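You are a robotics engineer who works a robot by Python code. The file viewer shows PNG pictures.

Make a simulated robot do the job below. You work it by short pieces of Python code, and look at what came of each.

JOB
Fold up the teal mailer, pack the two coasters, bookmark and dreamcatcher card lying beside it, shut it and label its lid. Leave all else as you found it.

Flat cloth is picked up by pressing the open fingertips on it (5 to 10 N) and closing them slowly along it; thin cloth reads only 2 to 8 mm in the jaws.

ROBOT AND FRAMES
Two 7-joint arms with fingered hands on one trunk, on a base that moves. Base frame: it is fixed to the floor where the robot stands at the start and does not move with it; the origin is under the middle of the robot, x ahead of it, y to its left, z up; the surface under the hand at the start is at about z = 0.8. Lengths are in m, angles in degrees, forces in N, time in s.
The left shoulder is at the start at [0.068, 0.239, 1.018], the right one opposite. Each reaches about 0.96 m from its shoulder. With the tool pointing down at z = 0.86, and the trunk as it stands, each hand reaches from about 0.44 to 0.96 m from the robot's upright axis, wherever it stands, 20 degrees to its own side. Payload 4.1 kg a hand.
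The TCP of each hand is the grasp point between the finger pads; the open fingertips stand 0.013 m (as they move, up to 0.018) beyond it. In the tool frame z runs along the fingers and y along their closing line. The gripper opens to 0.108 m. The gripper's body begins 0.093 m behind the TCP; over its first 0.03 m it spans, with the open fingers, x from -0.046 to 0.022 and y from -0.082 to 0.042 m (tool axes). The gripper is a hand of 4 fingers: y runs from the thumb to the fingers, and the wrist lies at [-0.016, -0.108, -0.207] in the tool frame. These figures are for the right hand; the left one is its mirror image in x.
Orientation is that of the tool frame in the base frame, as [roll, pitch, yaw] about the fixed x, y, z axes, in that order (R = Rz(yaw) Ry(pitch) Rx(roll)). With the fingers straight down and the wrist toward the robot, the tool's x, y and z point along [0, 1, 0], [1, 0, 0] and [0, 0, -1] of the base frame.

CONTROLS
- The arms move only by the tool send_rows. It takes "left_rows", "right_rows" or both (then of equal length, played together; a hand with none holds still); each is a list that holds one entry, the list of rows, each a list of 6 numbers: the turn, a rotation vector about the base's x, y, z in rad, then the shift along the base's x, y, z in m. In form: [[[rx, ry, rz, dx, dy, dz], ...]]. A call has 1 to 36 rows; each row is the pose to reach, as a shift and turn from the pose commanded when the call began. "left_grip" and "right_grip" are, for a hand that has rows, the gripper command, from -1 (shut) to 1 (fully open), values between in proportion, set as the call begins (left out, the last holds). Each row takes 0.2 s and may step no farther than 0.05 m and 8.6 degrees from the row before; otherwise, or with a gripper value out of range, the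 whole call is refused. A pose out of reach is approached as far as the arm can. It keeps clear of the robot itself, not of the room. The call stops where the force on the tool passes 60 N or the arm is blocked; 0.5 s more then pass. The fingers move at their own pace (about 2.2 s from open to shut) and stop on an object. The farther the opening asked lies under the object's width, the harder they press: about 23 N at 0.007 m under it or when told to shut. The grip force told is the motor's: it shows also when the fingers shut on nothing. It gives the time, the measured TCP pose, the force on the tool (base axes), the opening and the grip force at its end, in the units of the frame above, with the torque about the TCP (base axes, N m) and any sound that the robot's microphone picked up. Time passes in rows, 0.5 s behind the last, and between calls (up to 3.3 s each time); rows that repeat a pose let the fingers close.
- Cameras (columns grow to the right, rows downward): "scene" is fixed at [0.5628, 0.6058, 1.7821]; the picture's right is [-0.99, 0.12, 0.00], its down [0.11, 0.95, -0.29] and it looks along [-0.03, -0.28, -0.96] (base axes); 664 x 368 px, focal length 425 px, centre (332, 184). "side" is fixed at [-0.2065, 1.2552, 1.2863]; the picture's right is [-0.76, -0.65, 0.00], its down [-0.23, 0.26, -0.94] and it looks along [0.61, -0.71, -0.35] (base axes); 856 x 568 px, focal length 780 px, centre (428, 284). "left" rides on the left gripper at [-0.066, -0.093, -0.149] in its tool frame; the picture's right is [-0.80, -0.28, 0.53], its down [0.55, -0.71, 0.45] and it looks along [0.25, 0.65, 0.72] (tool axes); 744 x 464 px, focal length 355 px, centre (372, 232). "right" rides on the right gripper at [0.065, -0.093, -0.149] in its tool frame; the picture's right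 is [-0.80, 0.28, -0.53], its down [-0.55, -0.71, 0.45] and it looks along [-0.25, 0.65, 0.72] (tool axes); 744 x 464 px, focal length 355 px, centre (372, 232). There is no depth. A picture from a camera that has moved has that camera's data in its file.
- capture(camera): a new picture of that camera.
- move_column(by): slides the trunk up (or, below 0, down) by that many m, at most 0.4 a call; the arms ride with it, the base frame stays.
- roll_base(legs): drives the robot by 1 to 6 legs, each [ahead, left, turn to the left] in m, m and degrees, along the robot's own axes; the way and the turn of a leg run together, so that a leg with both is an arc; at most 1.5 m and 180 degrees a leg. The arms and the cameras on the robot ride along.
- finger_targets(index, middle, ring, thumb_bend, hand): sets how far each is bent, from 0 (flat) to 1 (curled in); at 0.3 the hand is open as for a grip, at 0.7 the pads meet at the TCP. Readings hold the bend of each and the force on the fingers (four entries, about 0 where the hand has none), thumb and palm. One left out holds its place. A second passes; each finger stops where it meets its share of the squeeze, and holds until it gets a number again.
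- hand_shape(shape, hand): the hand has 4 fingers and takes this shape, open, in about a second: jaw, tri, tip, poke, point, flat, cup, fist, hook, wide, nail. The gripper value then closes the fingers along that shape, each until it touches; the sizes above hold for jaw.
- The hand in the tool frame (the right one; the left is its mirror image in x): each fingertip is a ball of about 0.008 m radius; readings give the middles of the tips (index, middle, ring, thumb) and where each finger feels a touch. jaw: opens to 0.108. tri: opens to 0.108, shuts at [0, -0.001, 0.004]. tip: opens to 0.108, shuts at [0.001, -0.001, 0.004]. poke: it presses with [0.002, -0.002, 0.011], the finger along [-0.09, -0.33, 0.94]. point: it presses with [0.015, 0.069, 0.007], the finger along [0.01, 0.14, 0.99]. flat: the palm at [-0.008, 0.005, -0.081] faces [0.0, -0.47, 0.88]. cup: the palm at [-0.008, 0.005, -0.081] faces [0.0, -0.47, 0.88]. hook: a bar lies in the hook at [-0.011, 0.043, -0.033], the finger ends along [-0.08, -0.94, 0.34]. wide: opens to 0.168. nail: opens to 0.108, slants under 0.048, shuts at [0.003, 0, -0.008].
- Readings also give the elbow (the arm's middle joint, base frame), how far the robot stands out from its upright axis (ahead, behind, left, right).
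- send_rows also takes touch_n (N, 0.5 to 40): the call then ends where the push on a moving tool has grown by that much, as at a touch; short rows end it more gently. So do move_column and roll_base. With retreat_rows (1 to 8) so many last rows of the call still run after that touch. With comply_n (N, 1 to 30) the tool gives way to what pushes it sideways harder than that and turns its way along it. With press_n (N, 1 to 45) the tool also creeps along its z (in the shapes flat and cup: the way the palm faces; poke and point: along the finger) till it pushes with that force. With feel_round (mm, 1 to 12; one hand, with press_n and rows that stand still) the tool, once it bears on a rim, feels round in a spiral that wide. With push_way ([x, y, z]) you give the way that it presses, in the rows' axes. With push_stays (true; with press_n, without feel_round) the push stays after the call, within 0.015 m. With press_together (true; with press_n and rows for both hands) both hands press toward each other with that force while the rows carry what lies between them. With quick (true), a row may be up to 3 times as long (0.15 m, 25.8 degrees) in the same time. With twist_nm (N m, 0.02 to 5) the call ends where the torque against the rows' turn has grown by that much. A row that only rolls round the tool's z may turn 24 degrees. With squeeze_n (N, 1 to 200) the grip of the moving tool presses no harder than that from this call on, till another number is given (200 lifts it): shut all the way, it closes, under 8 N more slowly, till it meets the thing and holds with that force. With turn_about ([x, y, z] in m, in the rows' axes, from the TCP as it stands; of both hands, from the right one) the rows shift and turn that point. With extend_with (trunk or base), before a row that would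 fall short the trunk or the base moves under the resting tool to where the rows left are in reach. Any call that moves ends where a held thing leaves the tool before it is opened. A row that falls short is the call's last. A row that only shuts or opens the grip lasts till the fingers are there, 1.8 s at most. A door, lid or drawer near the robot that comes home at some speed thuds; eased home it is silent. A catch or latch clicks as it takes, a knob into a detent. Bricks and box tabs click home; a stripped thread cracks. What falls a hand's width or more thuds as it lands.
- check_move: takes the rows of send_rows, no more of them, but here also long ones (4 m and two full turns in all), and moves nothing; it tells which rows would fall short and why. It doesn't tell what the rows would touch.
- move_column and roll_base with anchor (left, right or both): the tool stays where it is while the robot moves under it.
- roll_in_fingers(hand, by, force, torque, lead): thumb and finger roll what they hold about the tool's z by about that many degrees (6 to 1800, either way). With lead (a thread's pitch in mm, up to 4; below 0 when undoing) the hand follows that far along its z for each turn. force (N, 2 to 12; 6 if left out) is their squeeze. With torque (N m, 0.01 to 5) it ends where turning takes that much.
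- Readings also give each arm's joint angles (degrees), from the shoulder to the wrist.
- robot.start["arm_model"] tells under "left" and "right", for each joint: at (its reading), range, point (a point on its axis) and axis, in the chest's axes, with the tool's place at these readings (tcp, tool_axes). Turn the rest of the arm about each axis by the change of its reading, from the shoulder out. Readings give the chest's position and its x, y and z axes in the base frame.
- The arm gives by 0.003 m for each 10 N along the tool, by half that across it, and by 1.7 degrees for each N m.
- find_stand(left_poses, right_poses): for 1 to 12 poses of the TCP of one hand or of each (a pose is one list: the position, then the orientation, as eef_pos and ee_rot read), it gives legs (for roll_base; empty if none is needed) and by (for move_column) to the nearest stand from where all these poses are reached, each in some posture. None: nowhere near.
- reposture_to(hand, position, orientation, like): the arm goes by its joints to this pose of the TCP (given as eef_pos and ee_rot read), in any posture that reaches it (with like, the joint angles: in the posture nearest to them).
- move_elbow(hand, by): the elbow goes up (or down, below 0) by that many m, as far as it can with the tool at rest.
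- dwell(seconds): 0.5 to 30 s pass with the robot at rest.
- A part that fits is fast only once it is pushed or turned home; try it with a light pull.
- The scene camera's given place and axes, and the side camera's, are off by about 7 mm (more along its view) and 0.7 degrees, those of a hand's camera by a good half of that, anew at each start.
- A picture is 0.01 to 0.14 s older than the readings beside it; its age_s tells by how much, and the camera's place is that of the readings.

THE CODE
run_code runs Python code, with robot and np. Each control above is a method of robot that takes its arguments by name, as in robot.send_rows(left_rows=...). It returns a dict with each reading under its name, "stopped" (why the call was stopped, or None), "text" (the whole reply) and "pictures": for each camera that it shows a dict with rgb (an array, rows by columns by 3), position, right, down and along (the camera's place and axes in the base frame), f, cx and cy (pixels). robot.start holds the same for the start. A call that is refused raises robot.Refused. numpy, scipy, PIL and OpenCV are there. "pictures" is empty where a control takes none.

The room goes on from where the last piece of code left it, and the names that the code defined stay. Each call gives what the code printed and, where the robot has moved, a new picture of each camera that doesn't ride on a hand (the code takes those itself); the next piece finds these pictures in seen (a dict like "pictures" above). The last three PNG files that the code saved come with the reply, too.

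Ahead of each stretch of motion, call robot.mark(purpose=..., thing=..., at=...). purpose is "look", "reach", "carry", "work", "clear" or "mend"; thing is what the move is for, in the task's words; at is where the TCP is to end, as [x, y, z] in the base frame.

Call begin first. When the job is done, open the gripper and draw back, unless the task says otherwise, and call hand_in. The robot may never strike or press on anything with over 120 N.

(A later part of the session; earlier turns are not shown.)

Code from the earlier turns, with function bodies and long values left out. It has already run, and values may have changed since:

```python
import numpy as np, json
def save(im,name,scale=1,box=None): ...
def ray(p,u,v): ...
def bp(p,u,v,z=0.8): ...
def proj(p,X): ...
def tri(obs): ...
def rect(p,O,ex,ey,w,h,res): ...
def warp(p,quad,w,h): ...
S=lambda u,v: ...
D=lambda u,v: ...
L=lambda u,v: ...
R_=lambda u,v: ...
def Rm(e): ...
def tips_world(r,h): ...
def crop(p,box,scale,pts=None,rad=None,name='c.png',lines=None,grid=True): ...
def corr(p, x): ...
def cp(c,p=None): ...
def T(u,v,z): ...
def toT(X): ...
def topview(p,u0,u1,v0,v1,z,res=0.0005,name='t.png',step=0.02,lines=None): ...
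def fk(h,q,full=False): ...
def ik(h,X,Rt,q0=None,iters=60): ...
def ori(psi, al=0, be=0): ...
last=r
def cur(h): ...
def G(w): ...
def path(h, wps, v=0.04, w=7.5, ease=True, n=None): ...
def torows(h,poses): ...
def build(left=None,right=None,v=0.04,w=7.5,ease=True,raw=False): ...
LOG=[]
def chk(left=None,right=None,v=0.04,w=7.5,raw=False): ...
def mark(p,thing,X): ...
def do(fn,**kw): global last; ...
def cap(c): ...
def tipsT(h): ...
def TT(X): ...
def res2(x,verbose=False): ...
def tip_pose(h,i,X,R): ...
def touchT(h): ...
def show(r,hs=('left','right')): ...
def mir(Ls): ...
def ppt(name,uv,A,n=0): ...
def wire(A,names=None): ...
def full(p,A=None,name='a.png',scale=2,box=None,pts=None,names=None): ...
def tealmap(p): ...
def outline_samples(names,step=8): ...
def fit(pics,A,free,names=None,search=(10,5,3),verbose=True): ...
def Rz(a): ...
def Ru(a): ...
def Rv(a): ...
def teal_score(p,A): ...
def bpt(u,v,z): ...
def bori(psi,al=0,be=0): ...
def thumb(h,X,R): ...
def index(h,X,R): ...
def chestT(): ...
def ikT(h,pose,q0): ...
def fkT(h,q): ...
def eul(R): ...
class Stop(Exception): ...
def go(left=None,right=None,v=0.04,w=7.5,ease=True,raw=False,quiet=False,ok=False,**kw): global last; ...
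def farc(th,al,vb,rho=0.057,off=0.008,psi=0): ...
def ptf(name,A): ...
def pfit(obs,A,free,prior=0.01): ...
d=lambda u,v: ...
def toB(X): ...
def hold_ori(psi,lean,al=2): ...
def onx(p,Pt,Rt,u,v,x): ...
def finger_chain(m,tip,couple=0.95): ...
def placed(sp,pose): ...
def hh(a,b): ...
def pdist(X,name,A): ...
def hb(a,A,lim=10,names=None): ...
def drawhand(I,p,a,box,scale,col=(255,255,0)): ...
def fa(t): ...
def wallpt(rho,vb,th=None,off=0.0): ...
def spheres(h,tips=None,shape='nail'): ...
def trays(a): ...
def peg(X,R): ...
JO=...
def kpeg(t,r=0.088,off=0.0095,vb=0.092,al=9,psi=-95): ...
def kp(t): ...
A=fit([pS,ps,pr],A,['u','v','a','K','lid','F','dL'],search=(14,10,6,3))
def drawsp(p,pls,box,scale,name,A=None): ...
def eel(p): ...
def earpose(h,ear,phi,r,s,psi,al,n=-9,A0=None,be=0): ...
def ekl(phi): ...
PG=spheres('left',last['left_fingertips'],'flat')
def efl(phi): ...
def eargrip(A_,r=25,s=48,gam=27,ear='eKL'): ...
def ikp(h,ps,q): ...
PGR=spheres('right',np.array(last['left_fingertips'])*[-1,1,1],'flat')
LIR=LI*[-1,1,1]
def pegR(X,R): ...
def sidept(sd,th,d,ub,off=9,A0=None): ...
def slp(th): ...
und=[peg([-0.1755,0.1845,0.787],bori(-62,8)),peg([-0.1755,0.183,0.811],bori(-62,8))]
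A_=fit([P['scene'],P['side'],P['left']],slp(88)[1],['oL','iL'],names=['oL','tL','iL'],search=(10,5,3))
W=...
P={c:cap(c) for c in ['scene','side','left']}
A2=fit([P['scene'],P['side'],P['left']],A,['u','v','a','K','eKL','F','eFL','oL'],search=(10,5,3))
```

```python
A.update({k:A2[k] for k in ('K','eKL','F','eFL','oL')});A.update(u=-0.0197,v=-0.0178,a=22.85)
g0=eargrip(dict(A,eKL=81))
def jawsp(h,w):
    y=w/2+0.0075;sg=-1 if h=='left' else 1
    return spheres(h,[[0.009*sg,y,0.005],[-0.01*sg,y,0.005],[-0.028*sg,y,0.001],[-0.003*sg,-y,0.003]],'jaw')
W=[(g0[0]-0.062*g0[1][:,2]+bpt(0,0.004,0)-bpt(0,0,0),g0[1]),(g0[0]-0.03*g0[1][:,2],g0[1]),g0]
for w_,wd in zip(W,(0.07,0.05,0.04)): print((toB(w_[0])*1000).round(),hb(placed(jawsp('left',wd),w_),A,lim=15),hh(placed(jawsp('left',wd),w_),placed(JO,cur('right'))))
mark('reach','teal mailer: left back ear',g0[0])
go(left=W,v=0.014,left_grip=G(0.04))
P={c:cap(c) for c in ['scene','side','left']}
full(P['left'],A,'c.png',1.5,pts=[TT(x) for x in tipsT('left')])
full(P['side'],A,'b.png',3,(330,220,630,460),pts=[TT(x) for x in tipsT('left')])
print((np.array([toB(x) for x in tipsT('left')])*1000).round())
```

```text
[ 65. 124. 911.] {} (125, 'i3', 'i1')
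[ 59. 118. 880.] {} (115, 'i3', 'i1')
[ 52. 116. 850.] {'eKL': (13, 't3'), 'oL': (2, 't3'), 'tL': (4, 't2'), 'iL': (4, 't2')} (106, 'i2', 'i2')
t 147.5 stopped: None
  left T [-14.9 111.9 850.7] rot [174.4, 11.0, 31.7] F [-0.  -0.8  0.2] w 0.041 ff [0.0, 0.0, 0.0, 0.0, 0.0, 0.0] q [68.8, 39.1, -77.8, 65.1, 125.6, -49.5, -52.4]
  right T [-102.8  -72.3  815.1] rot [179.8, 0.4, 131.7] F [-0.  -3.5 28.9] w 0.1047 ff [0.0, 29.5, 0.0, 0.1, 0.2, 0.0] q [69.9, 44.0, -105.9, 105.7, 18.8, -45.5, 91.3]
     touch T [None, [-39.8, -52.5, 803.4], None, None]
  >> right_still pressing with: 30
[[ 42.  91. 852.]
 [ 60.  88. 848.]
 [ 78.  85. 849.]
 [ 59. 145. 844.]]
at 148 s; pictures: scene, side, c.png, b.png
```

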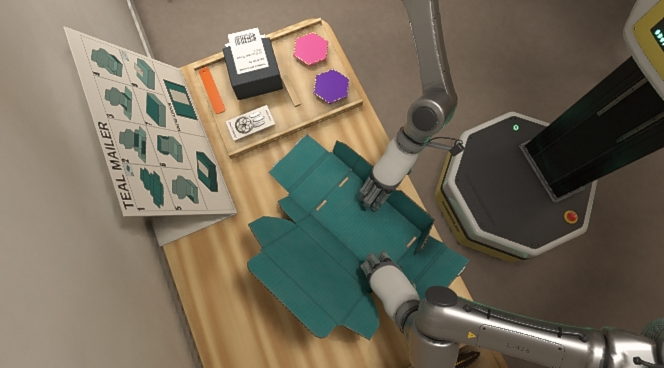

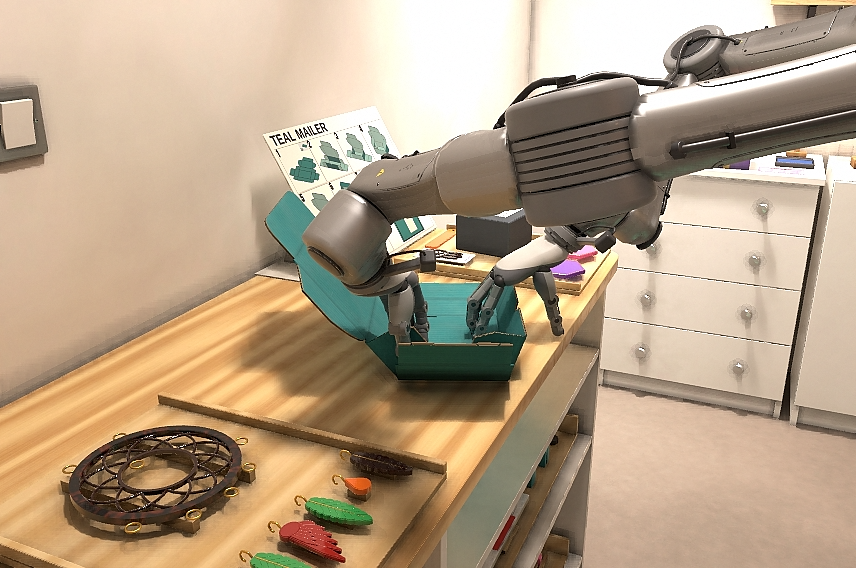

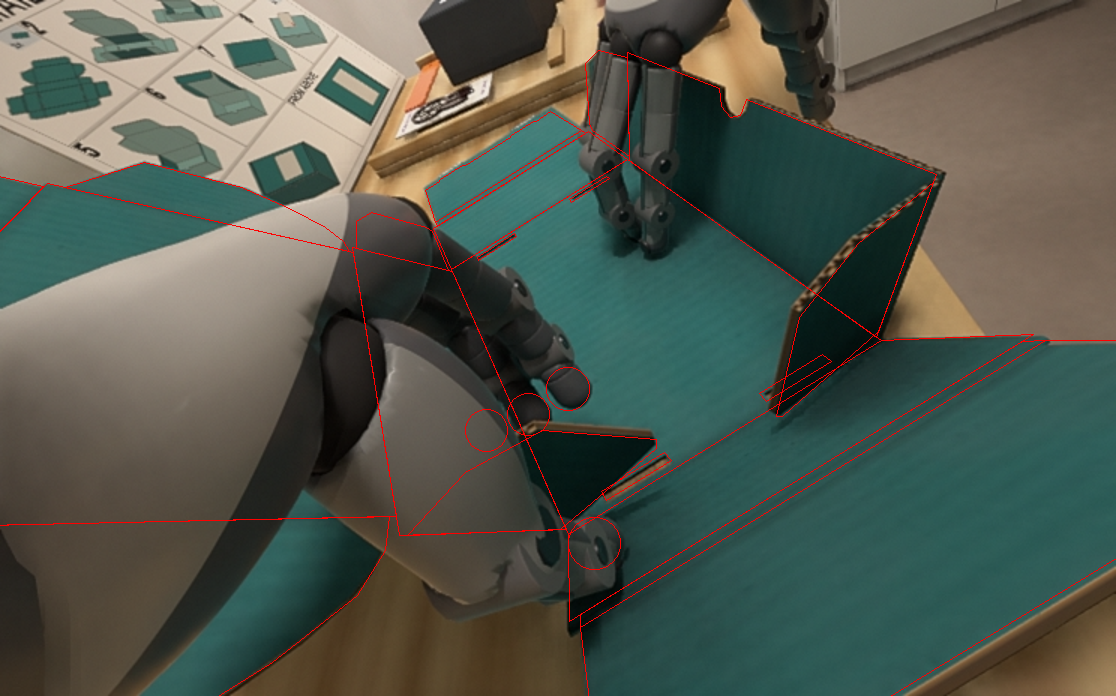

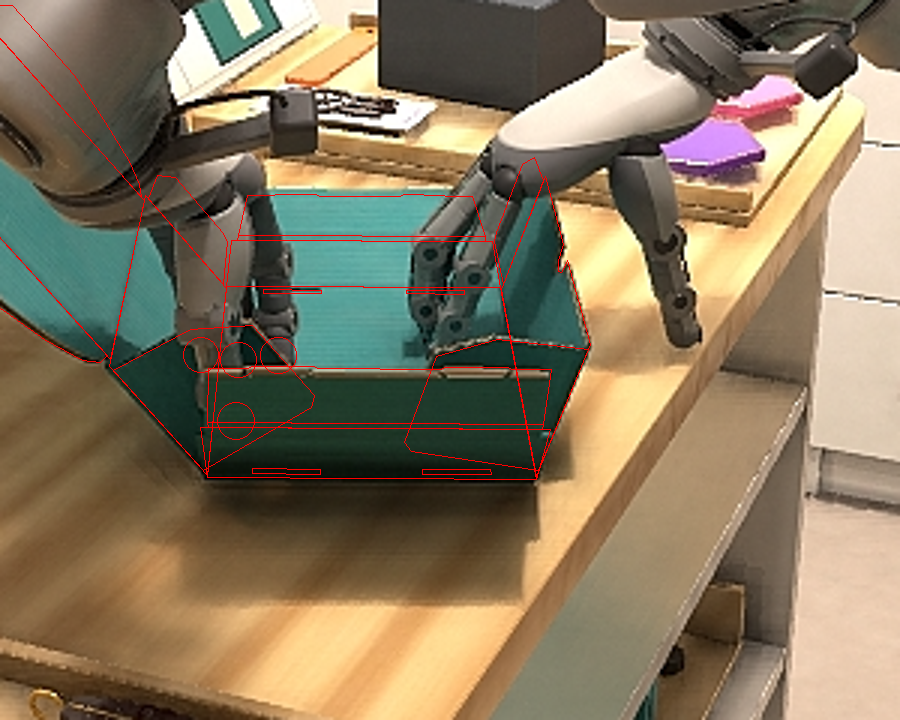

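```python
mark('work','teal mailer: back wall by its left ear',eargrip(dict(A,K=90,eKL=103))[0])
go(left=[g0],raw=True,left_grip=-1,squeeze_n=200)
print(last['left_fingertips'])
if last['left_gripper_force']<10:
    go(left=[g0]*2,raw=True)
W=[eargrip(dict(A,K=k,eKL=np.interp(k,[51,90],[82,103]))) for k in (56,64,72,81,89)]
go(left=W,v=0.01,w=4)
P={c:cap(c) for c in ['scene','side','left']}
A_=fit([P['scene'],P['side'],P['left']],dict(A,K=89,eKL=103),['u','v','a','K','lid','F','oL'],search=(10,5,3))
full(P['left'],A_,'c.png',1.5,pts=[TT(x) for x in tipsT('left')])
full(P['side'],A_,'b.png',2,(250,120,650,460))
print((np.array([toB(x) for x in tipsT('left')])*1000).round())
```

```text
t 148.2 stopped: None
  left T [-15.4 107.9 848.1] rot [174.4, 11.6, 31.6] F [-0.9  0.6 -0.6] w 0.0316 ff [0.0, 0.1, 0.0, 0.1, 0.0, 0.0] q [68.6, 38.6, -77.5, 64.6, 125.8, -50.0, -52.3]
  right T [-102.8  -72.3  815.5] rot [179.8, 0.4, 131.7] F [ 0.5 -3.6 29.9] w 0.1047 ff [0.0, 29.9, 0.1, 0.1, 0.1, 0.0] q [69.9, 44.1, -105.8, 105.7, 18.7, -45.5, 91.3]
     touch T [None, [-40.2, -52.7, 802.6], None, None]
  >> right_still pressing with: 30
[[-0.0102, 0.0212, 0.0043], [0.01, 0.0227, 0.0038], [0.027, 0.0214, 0.0006], [0.0005, -0.0242, 0.0023]]
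t 149.3 stopped: None
  left T [-16.4 109.7 851.6] rot [174.4, 11.5, 31.6] F [-0.1 -0.2  0.6] w 0.0027 ff [0.4, 0.1, 0.6, 0.1, 1.0, 0.0] q [68.6, 39.1, -77.6, 65.2, 125.8, -49.8, -52.1]
     touch T [[-26.6, 109.7, 847.9], None, [8.6, 117.4, 845.0], [-18.8, 113.6, 847.9]]
  right T [-102.6  -72.2  815.4] rot [179.7, 0.4, 131.7] F [ 0.3 -3.1 30.1] w 0.1047 ff [0.1, 29.9, 0.0, 0.0, 0.0, 0.0] q [69.9, 44.1, -105.8, 105.7, 18.7, -45.5, 91.3]
     touch T [None, [-40.3, -53.1, 802.6], None, None]
  >> right_still pressing with: 30
t 152.8 stopped: None
  left T [-31.8  81.9 826.8] rot [-179.7, -25.9, 51.8] F [ 1.8  0.2 -0.3] w 0.0 ff [13.9, 3.4, 3.4, 0.1, 19.9, 0.0] q [51.7, 38.9, -77.5, 97.2, 19.1, -49.2, 27.3]
     touch T [[-37.8, 80.5, 819.8], [-24.5, 89.0, 828.2], [-12.5, 97.2, 839.0], [-34.0, 85.9, 823.4]]
  right T [-102.4  -72.   815.2] rot [179.8, 0.4, 131.7] F [-0.1 -3.1 30.5] w 0.1047 ff [0.1, 29.8, 0.1, 0.1, 0.1, 0.0] q [69.7, 43.9, -105.8, 105.3, 18.6, -45.3, 91.3]
     touch T [None, [-40.0, -53.7, 803.5], None, None]
  >> right_still pressing with: 30
fit n [319, 214, 88] rms 1.73 {'u': np.float64(-20.0), 'v': np.float64(-17.7), 'a': np.float64(22.9), 'K': np.float64(85.1), 'lid': np.float64(3.3), 'F': np.float64(70.6), 'oL': np.float64(42.6)}
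[[ 23.  93. 820.]
 [ 39.  95. 829.]
 [ 53.  97. 838.]
 [ 25. 106. 824.]]
at 153 s; pictures: scene, side, c.png, b.png
```

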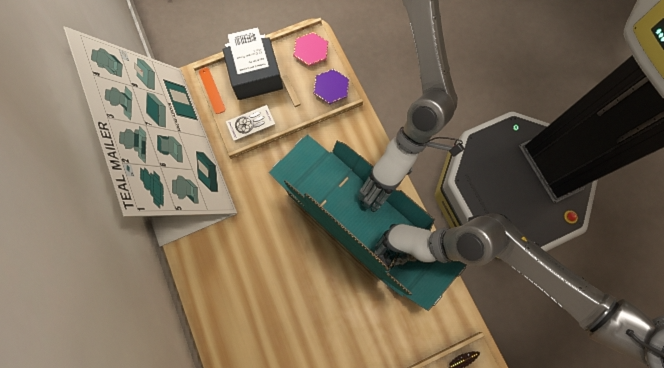

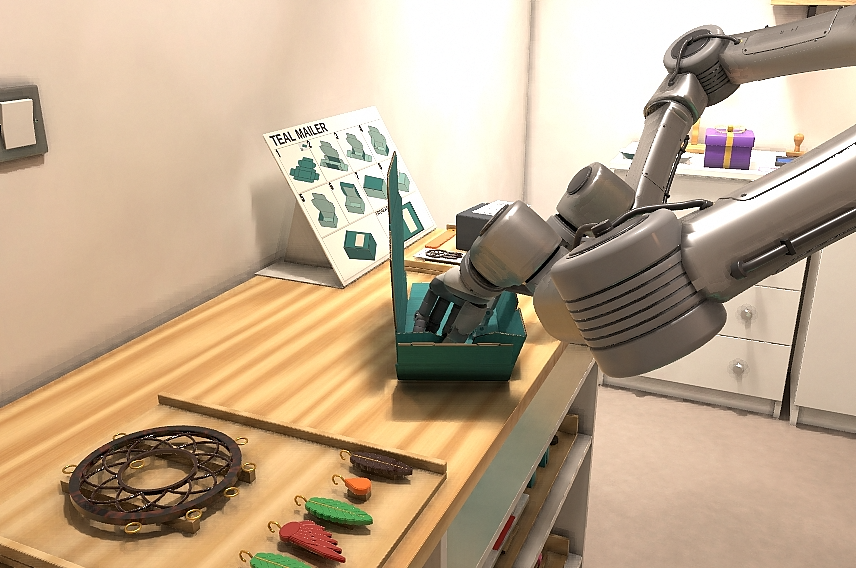

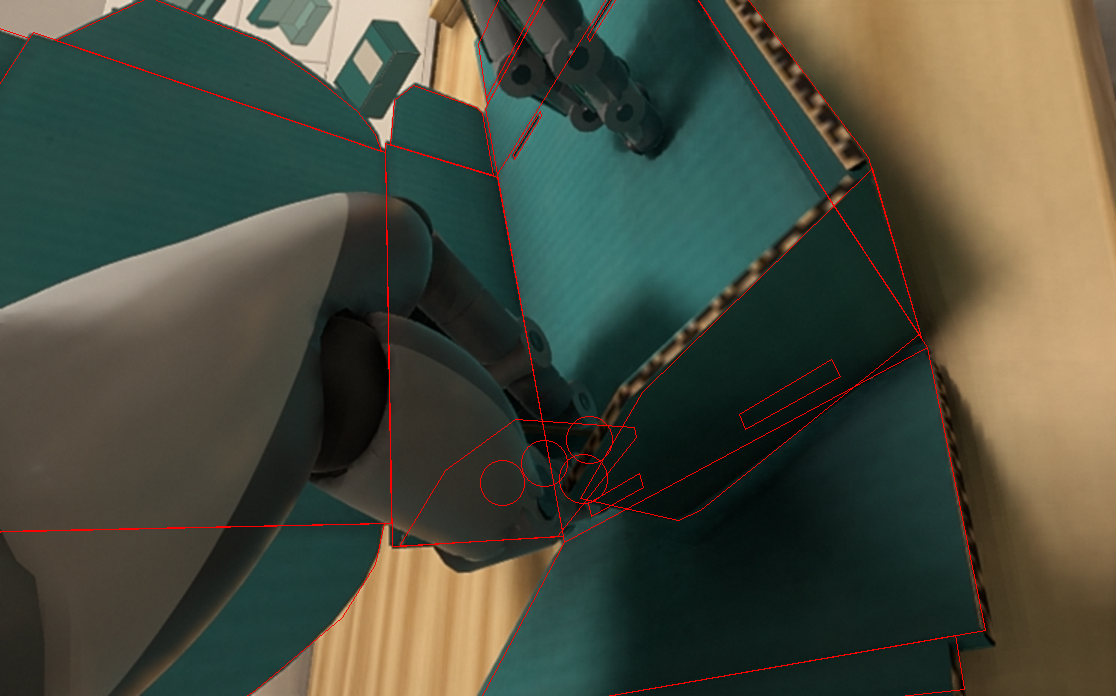

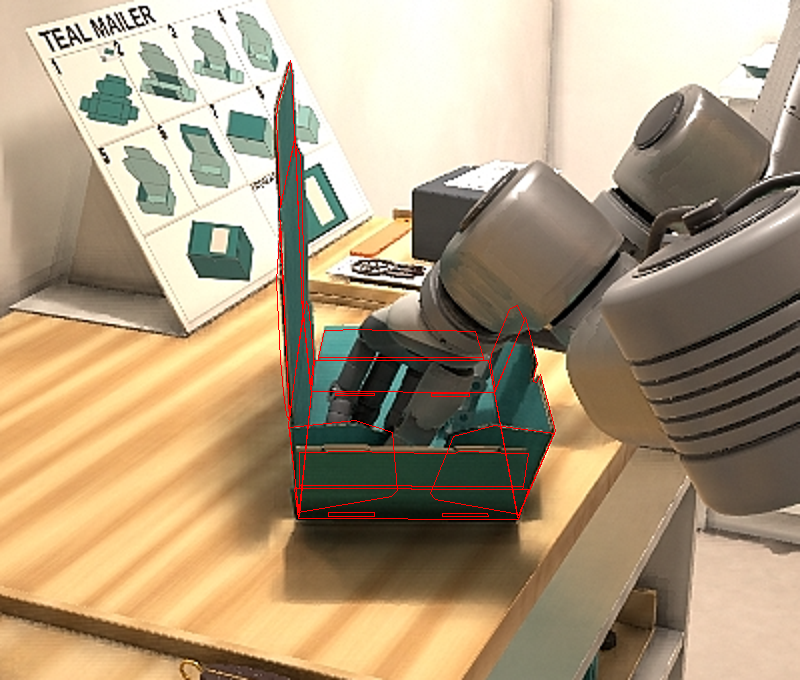

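```python
A.update(K=85.5,lid=3,eKL=103,F=71,oL=43)
JL=spheres('left',last['left_fingertips'],'jaw');JR=jawsp('right',0.002)
gF=(bpt(-0.080,-0.042,0.846),bori(0,5))
print(hh(placed(JL,cur('left')),placed(JO,gF)),hb(placed(JO,gF),A,lim=15))
p0,R0_=cur('right')
mark('reach','teal mailer: front wall',gF[0])
go(right=[(p0+[0,0,0.015],R0_),gF],v=0.012,right_grip=G(0.03),quiet=True)
def grip(h,g,n=1,**kw):
    global last
    last=robot.send_rows(**{h+'_rows':[[[0]*6]*n],h+'_grip':g},**kw);LOG.append(last);show(last)
grip('right',-1,squeeze_n=12)
A1=dict(A);A1.update(u=-0.105,v=0.004,a=-4)
def carry(A0,A1,n,lift=0.002,hands=('left','right')):
    out={h:[] for h in hands}
    for s in np.linspace(0,1,n+1)[1:]:
        e=s*s*(3-2*s);a=A0['a']+e*(A1['a']-A0['a']);c=np.array([A0['u']+e*(A1['u']-A0['u']),A0['v']+e*(A1['v']-A0['v']),lift*np.sin(np.pi*s)**0.5 if s<1 else 0])
        for h in hands:
            p,R=cur(h);Rr=Rz(a-A0['a']);out[h].append((c+Rr@(p-[A0['u'],A0['v'],0]),Rr@R))
    return out
C=carry(A,A1,14)
chk(left=C['left'],right=C['right'],raw=True)
P={c:cap(c) for c in ['scene','side']}
A_=fit([P['scene'],P['side']],dict(A,F=84),['u','v','a','K','lid','F','oL'],search=(10,5,3))
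full(P['scene'],A_,'a.png',3,(200,100,520,368))
```

```text
(71, 'i1', 'i1') {}
t 156.8 stopped: None
  left T [-31.6  85.  825.6] rot [-179.5, -25.9, 51.8] F [-0.4 -1.2  1.1] w 0.0 ff [14.0, 2.5, 4.1, 0.0, 19.7, 0.0] q [51.6, 39.1, -77.4, 97.8, 18.8, -49.5, 27.4]
     touch T [[-37.4, 83.5, 817.9], [-24.9, 92.0, 827.2], [-12.0, 99.8, 837.2], [-34.5, 89.0, 823.7]]
  right T [-82.  -89.5 828.9] rot [179.0, -0.6, 130.1] F [ 0.6  2.1 -0.6] w 0.0073 ff [6.9, 1.3, 0.9, 0.0, 7.4, 0.0] q [70.1, 46.6, -104.3, 105.0, 20.3, -43.2, 90.1]
     touch T [[-80.7, -80.5, 823.3], [-73.9, -95.9, 824.9], [-68.1, -113.3, 827.2], [-82.5, -88.1, 829.9]]
rows [14, 14]
every row is in reach
left fingertips at the last pose, as now bent (base frame): [[0.364, 0.523, 0.819], [0.379, 0.528, 0.828], [0.393, 0.534, 0.839], [0.364, 0.536, 0.824]]
right fingertips at the last pose, as now bent (base frame): [[0.297, 0.374, 0.826], [0.302, 0.357, 0.827], [0.304, 0.34, 0.829], [0.282, 0.365, 0.827]]
fit n [312, 188] rms 1.67 {'u': np.float64(-20.5), 'v': np.float64(-17.0), 'a': np.float64(22.1), 'K': np.float64(84.2), 'lid': np.float64(5.6), 'F': np.float64(70.7), 'oL': np.float64(42.3)}
at 157 s; pictures: scene, side, a.png
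```

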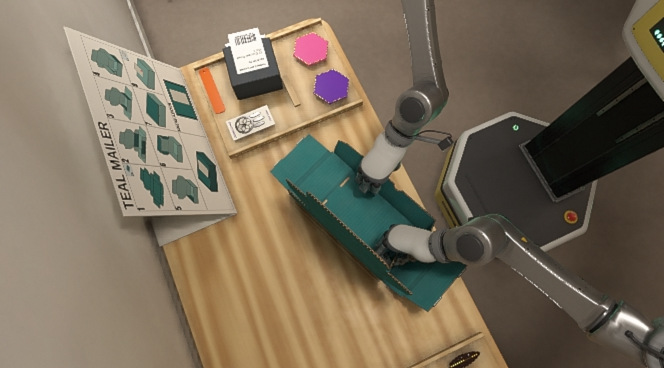

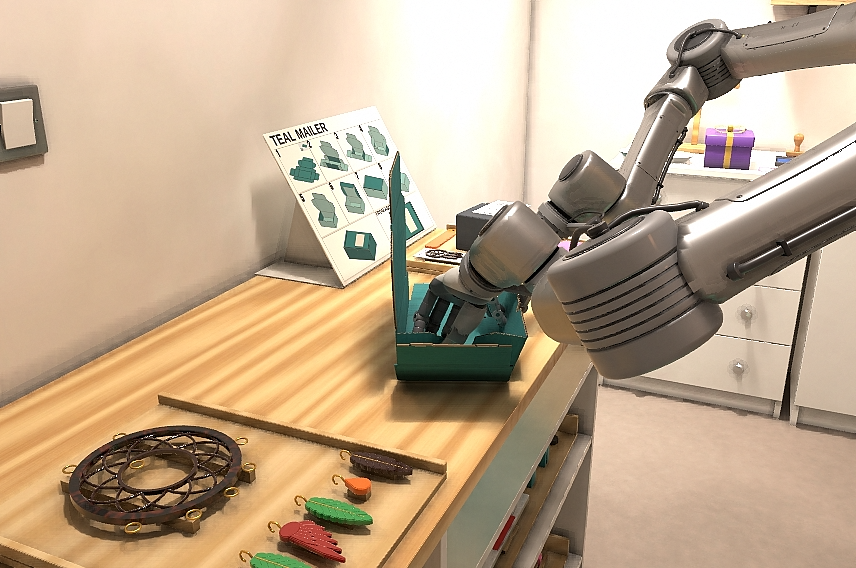

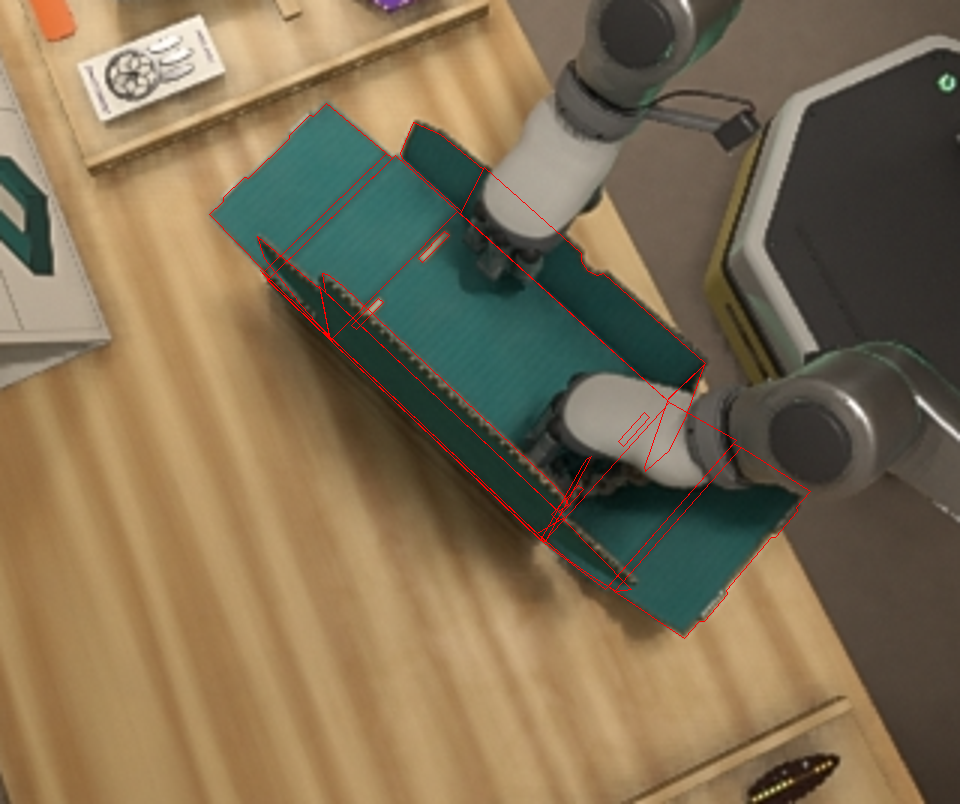

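```python
A.update({k:A_[k] for k in ('u','v','a','K','lid','F','oL')})
A1=dict(A);A1.update(u=-0.105,v=0.004,a=-4)
C=carry(A,A1,14)
mark('carry','teal mailer',C['right'][-1][0])
go(left=C['left'],right=C['right'],raw=True)
P={c:cap(c) for c in ['scene','side','left','right']}
A_=fit([P['scene'],P['side']],A1,['u','v','a','K','lid','F','oL'],search=(10,5,3))
full(P['scene'],A_,'a.png',3,(240,100,560,368))
full(P['side'],A_,'b.png',2,(300,120,700,460))
full(P['right'],A_,'c.png',1.5)
```

```text
t 160.1 stopped: None
  left T [-69.8  99.9 827.9] rot [-179.9, -26.1, 25.8] F [-1.8 -0.7  2.1] w 0.0 ff [13.6, 1.8, 4.0, 0.1, 18.6, 0.0] q [57.6, 49.8, -88.5, 103.9, 30.8, -27.0, 7.1]
     touch T [[-75.0, 101.2, 821.3], [-59.9, 102.6, 829.8], [-46.2, 105.4, 839.3], [-70.3, 104.4, 825.2]]
  right T [-191.7  -33.6  830.3] rot [179.0, -0.5, 103.8] F [ 2.8  1.3 -0.2] w 0.0057 ff [7.0, 1.0, 0.6, 0.1, 6.8, 0.0] q [64.3, 35.4, -101.4, 120.3, 18.3, -85.3, 117.7]
     touch T [[-185.9, -24.9, 824.0], [-188.0, -43.8, 825.7], [-190.5, -60.2, 829.1], [-191.3, -31.9, 830.0]]
fit n [277, 157] rms 1.39 {'u': np.float64(-105.6), 'v': np.float64(1.6), 'a': np.float64(-4.6), 'K': np.float64(81.1), 'lid': np.float64(11.7), 'F': np.float64(70.0), 'oL': np.float64(41.3)}
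at 160 s; pictures: scene, side, a.png, b.png, c.png
```

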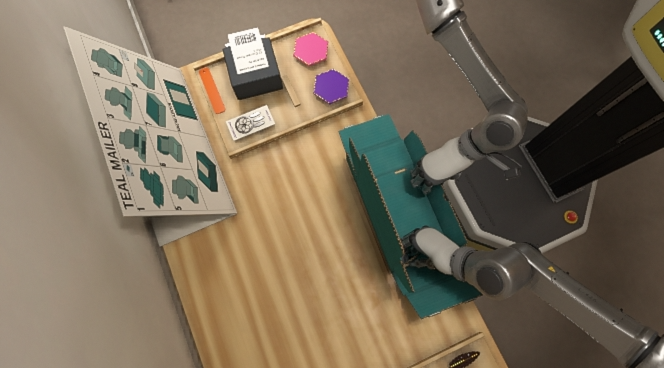

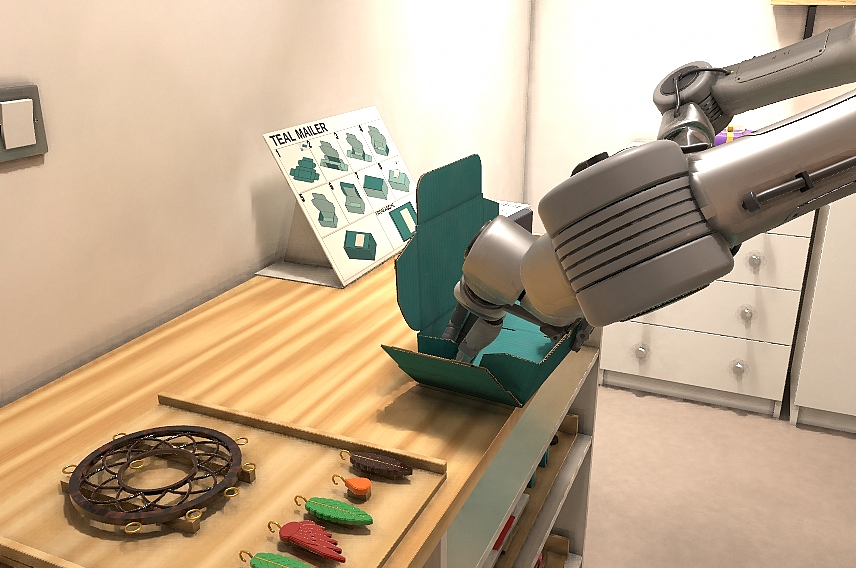

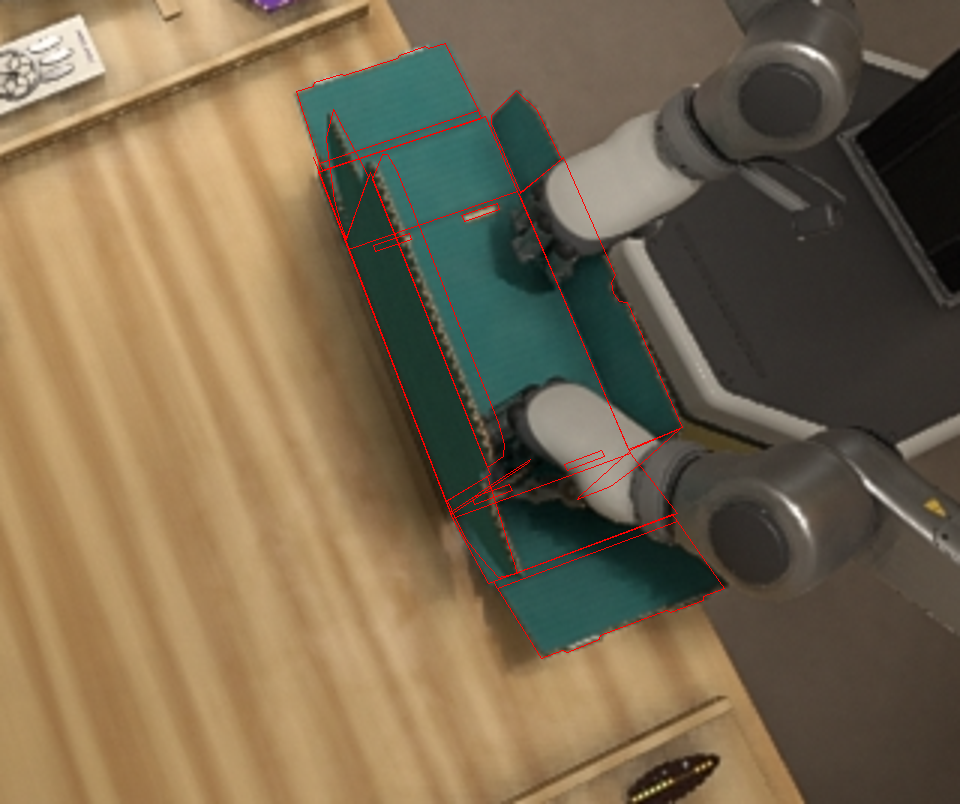

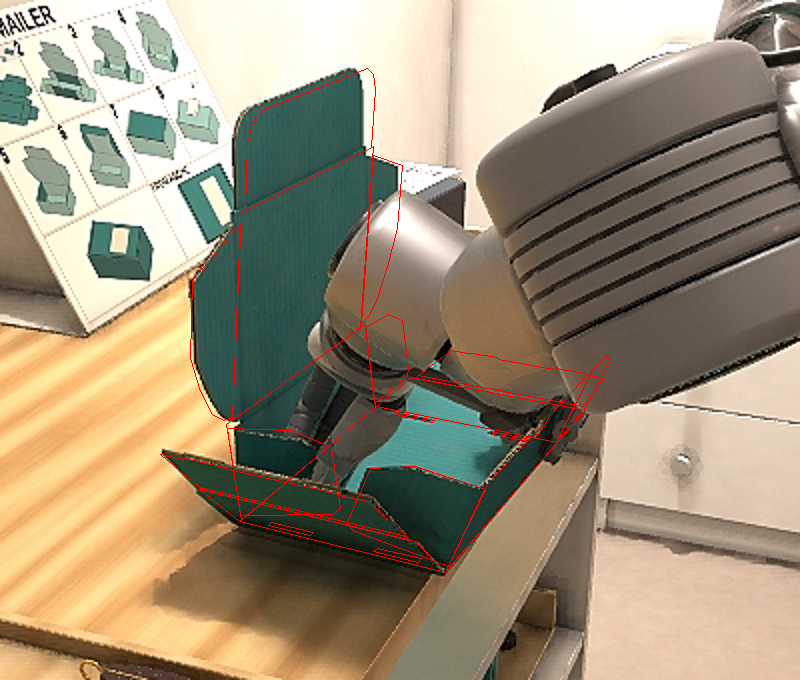

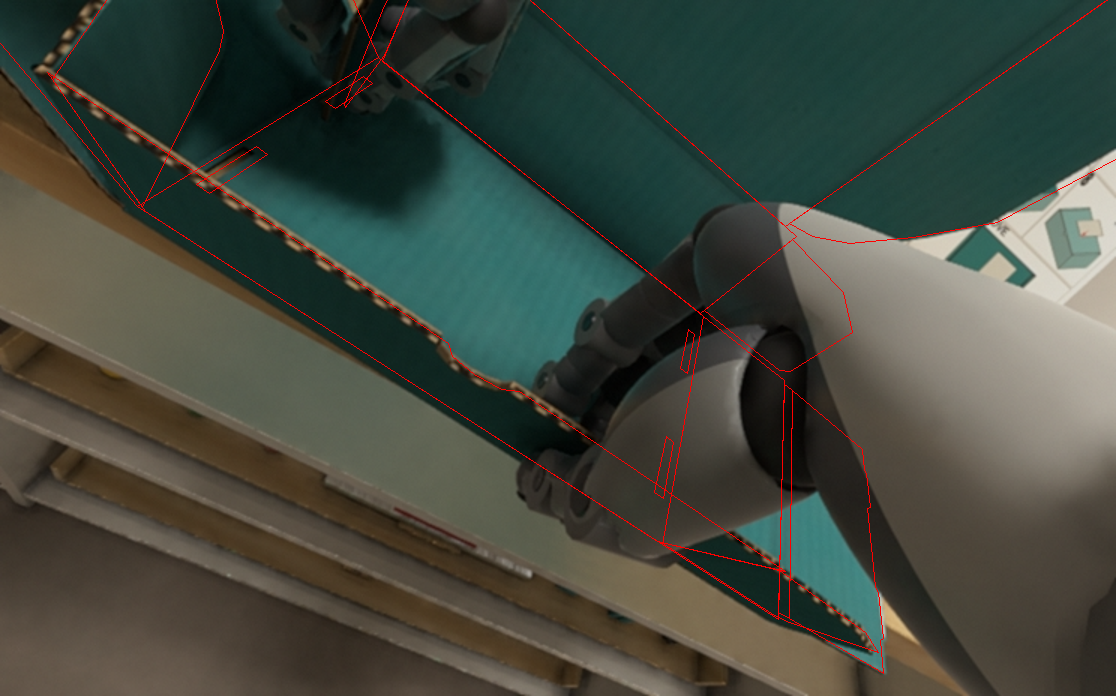

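```python
A.update({k:A_[k] for k in ('u','v','a','F','oL')});A.update(K=87,lid=2)
mark('work','teal mailer: hold down',cur('left')[0])
do('send_rows',left_rows=[[[0]*6]*5],press_n=22,push_way=[0,0,-1],push_stays=True)
print(last['text'][-600:])
P={c:cap(c) for c in ['scene','side','left','right']}
A_=fit([P['scene'],P['side'],P['right']],A,['u','v','a','K','lid','F','oL'],search=(8,5,3))
full(P['scene'],A_,'a.png',3,(240,100,560,368))
full(P['side'],A_,'b.png',2,(300,120,700,460))
full(P['right'],A_,'c.png',1.5)
print((np.array([toB(x) for x in tipsT('left')])*1000).round())
```

```text
t 161.6 stopped: None
  left T [-70.7  98.  821.7] rot [179.9, -26.7, 25.9] F [-3.6  0.5 21.3] w 0.0 ff [17.5, 3.9, 2.8, 0.0, 25.0, 0.0] q [56.6, 49.1, -88.0, 102.8, 29.9, -26.5, 6.9]
     touch T [[-77.8, 99.0, 814.1], [-60.8, 101.6, 823.8], [-46.9, 102.3, 834.9], [-71.4, 103.0, 819.5]]
  right T [-192.1  -33.4  830.8] rot [178.9, -0.4, 103.8] F [ 2.   2.5 -0.1] w 0.0041 ff [8.5, 1.3, 0.3, 0.0, 7.3, 0.0] q [64.3, 35.4, -101.4, 120.0, 18.3, -85.1, 117.6]
     touch T [[-186.1, -23.7, 824.7], [-188.2, -42.1, 826.2], None, [-193.2, -32.2, 831.3]]
  >> left_still pressing with: 22
 0.0099, 0.0034], [-0.0264, 0.0087, -0.0012], [0.0011, -0.0069, 0.0021]]
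right_touch: [[0.01, 0.0054, 0.0063], [-0.0085, 0.0043, 0.0046], -, [0.0012, -0.0011, -0.0005]]
right_joint angles: [64.3, 35.4, -101.4, 120.0, 18.3, -85.1, 117.6]
right_elbow: [0.2904, 0.009, 1.1309]
left joints allow a turn about the tool's z of: [40.0, -110.0]
trunk travel left (down, up): [-0.758, 0.182]
robot x, y, heading: [-0.2237, 0.2426, 16.9]
stands out: [0.683, 0.289, 0.537, 0.446]
chest position: [-0.2203, 0.2441, 1.252]
chest axes: [[0.9574, 0.2888, -0.0019], [-0.2888, 0.9574, -0.0004], [0.0017, 0.0009, 1.0]]
fit n [275, 155, 105] rms 1.55 {'u': np.float64(-108.5), 'v': np.float64(2.2), 'a': np.float64(-4.9), 'K': np.float64(78.2), 'lid': np.float64(17.6), 'F': np.float64(69.6), 'oL': np.float64(41.2)}
[[ 22.  95. 814.]
 [ 38.  98. 823.]
 [ 51. 101. 835.]
 [ 25. 108. 819.]]
at 162 s; pictures: scene, side, a.png, b.png, c.png
```

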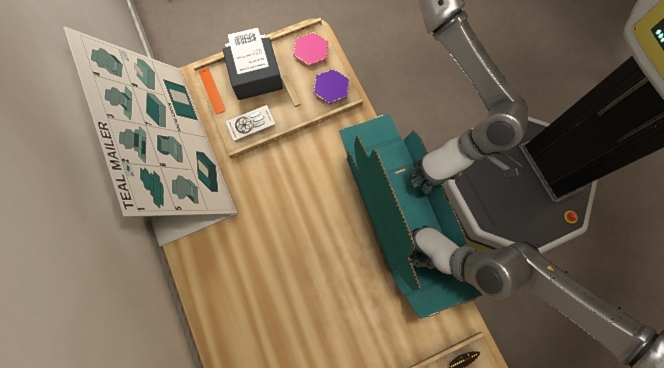

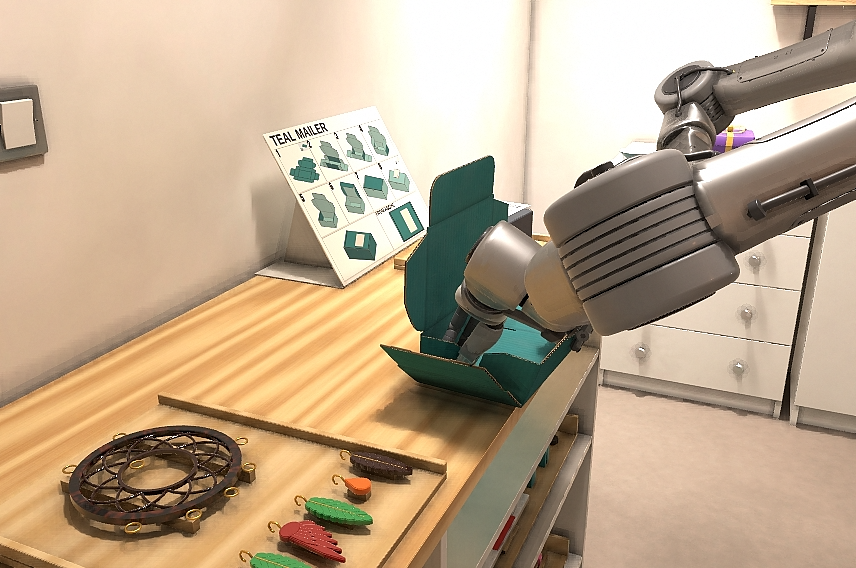

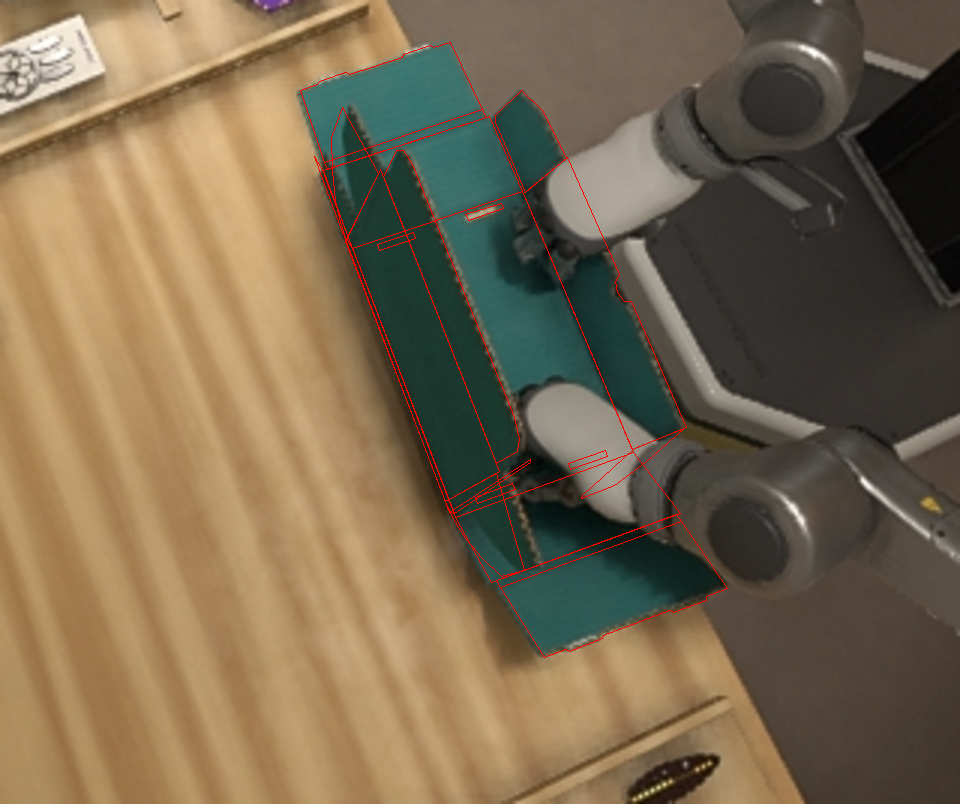

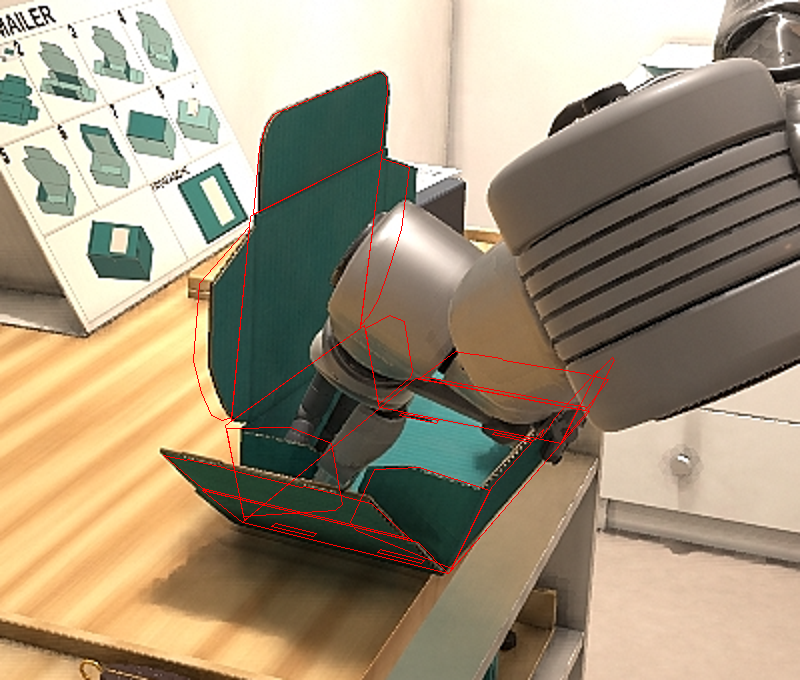

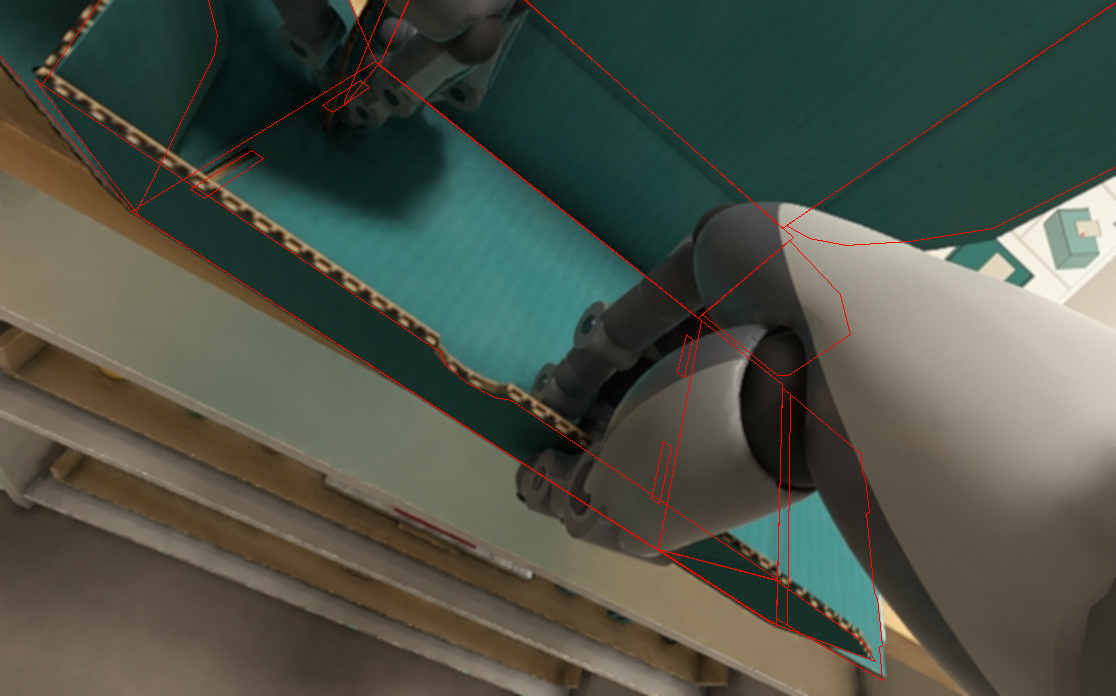

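```python
A_=fit([P['scene'],P['side']],dict(A,K=91,lid=2),['u','v','a','K','lid','F','oL'],search=(5,4,3))
A.update(A_)
full(P['side'],A_,'b.png',2,(300,120,700,460))
full(P['right'],A_,'c.png',1.5)
def earposeR(ear,phi,r,s,psi,al,n=-9,be=0):
    wl=ear[1];sg=1 if wl=='K' else -1
    F=0.00085*eel(max(phi,0))/(s/1000);dK=0 if wl=='K' else F*r/1000*np.cos(np.radians(phi))/0.003
    A_=dict(A);A_[wl]=A[wl]+dK;A_[ear]=phi
    return pegR(ppt(ear,(sg*(74+r),-(110.5+s)),A_,n),bori(psi,al,be)),A_
def ekr(phi): return earposeR('eKR',phi,np.interp(phi,[0,150],[36,30]),np.interp(phi,[0,60,150],[52,53,54]),np.interp(phi,[0,50,100,150],[98,88,68,56]),np.interp(phi,[0,90,150],[-10,-10,-10]))
def efr(phi): return earposeR('eFR',phi,np.interp(phi,[0,70,130],[42,32,17]),np.interp(phi,[0,60,150],[52,53,54]),np.interp(phi,[0,60,150],[72,75,82]),np.interp(phi,[0,90,150],[-10,-10,-12]))
JL=spheres('left',last['left_fingertips'],'jaw')
for f in (ekr,efr):
  q=[55,44,-68,96,86,-55,-36]
  if f is efr: A['eKR']=80
  for phi in (-6,15,35,55,75,95,115,132,149):
    ps,A_=f(phi);pl=placed(PGR,ps);res=ikT('right',ps,q)
    print(phi,(toB(ps[0]+ps[1]@LIR)*1000).round(),hb(pl,A_,lim=12),trays(pl),hh(pl,placed(JL,cur('left')))[0],res[0].round(),round(res[2]))
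A['eKR']=0
```

```text
fit n [273, 160] rms 1.29 {'u': np.float64(-105.9), 'v': np.float64(1.1), 'a': np.float64(-5.0), 'K': np.float64(80.6), 'lid': np.float64(15.3), 'F': np.float64(69.3), 'oL': np.float64(41.2)}
-6 [  94. -161.  834.] {'eKR': (-2, 'i2')} {} 226 [ 57.  40. -55.  61.  95. -73. -71.] 42
15 [  75. -163.  837.] {'eKR': (1, 'i3')} {} 221 [ 55.  45. -56.  72.  94. -70. -62.] 45
35 [  57. -159.  839.] {'eKR': (1, 'i3')} {} 212 [ 52.  50. -58.  82.  92. -66. -53.] 49
55 [  42. -148.  841.] {'eKR': (1, 'i3')} {} 199 [ 50.  53. -59.  91.  89. -61. -42.] 53
75 [  31. -133.  842.] {'eKR': (1, 'i3')} {} 182 [ 49.  56. -62. 100.  81. -56. -26.] 44
95 [  26. -115.  842.] {'eKR': (1, 'i3')} {} 164 [ 48.  56. -64. 106.  72. -54.  -9.] 38
115 [ 27. -96. 841.] {'eKR': (1, 'i3')} {} 147 [ 47.  55. -65. 108.  65. -54.   3.] 36
132 [ 34. -81. 839.] {'eKR': (1, 'i3')} {} 135 [ 47.  53. -66. 109.  60. -55.  10.] 35
149 [ 44. -69. 836.] {'eKR': (1, 'i3')} {} 126 [ 47.  51. -67. 108.  56. -56.  17.] 36
-6 [-102. -161.  835.] {'eFR': (-4, 'i2')} {} 225 [ 34.  69. -63. 127.  61. -50.  -2.] 17
15 [ -81. -163.  840.] {'eFR': (-1, 'i2')} {} 219 [ 37.  69. -63. 124.  66. -50.  -6.] 20
35 [ -62. -159.  843.] {'eFR': (0, 'i3')} {} 209 [ 40.  67. -63. 120.  69. -51.  -9.] 24
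55 [ -47. -148.  845.] {'eFR': (1, 'i3')} {} 196 [ 42.  65. -63. 118.  71. -52. -11.] 26
75 [ -38. -133.  846.] {'eFR': (1, 'i3')} {} 179 [ 44.  62. -64. 115.  72. -53. -13.] 29
95 [ -33. -115.  845.] {'eFR': (1, 'i3')} {} 161 [ 46.  60. -65. 114.  73. -54. -13.] 30
115 [-34. -96. 841.] {'eFR': (1, 'i3')} {} 145 [ 47.  57. -66. 112.  72. -55. -13.] 32
132 [-39. -81. 835.] {'eFR': (1, 'i3')} {} 134 [ 48.  55. -67. 112.  71. -56. -12.] 32
149 [-49. -69. 832.] {'eFR': (1, 'i3')} {} 127 [ 49.  54. -68. 113.  70. -57. -11.] 31
at 162 s; pictures: b.png, c.png
```

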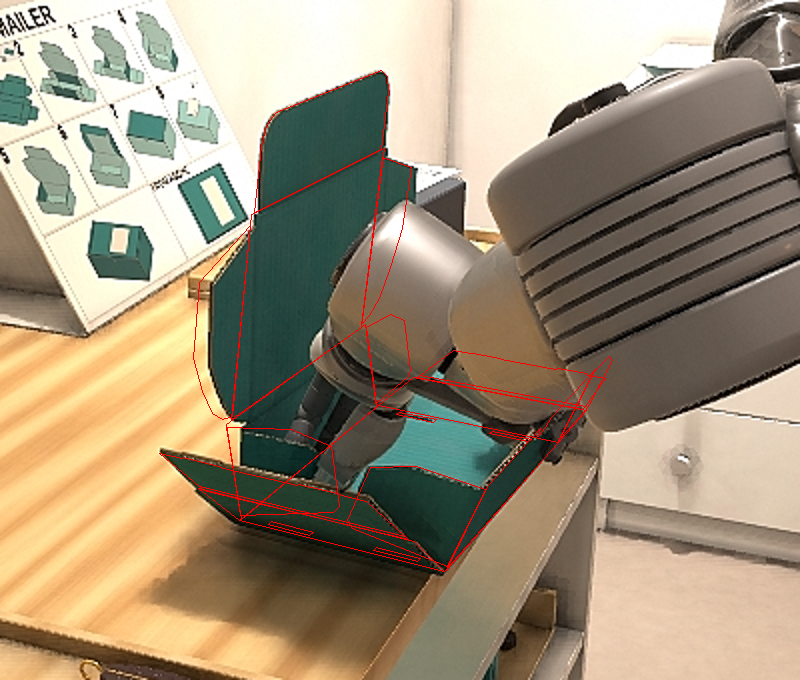

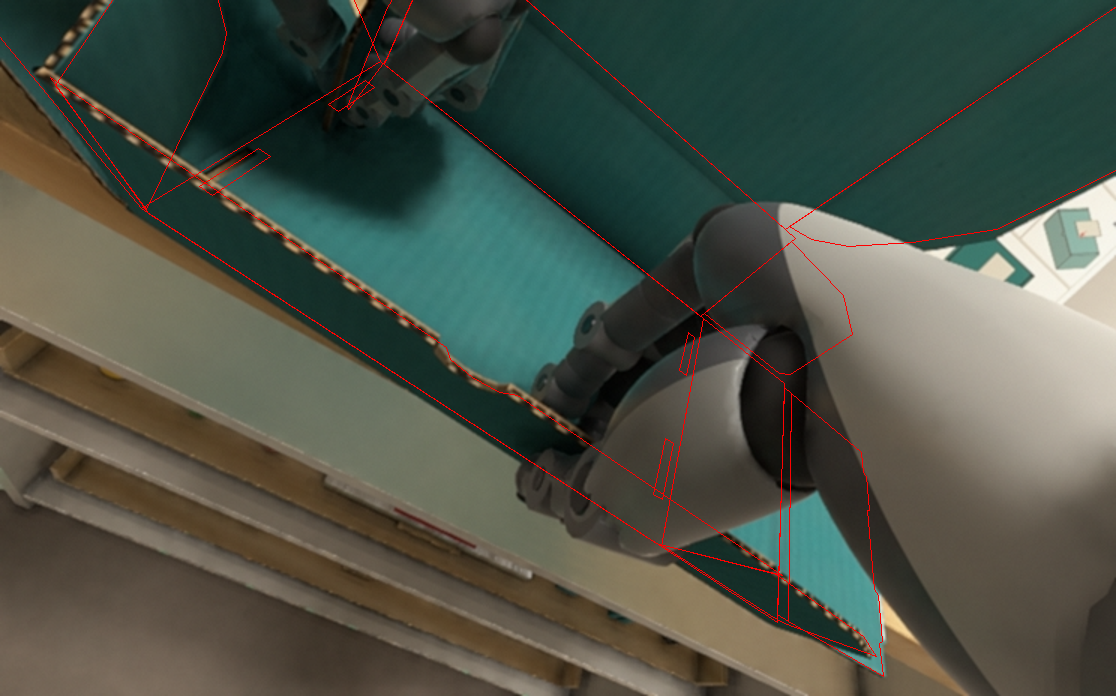

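```python
A_=fit([P['side'],P['scene']],dict(A,K=91.5,lid=2),['lid'],names=['lid','tuck','dL'],search=(5,3))
full(P['side'],A_,'b.png',3,(360,140,620,420))
full(P['right'],A_,'c.png',1.5)
full(P['scene'],A_,'a.png',3,(240,100,560,368))
```

```text
fit n [52, 26] rms 1.67 {'lid': np.float64(0.6)}
at 162 s; pictures: b.png, c.png, a.png
```

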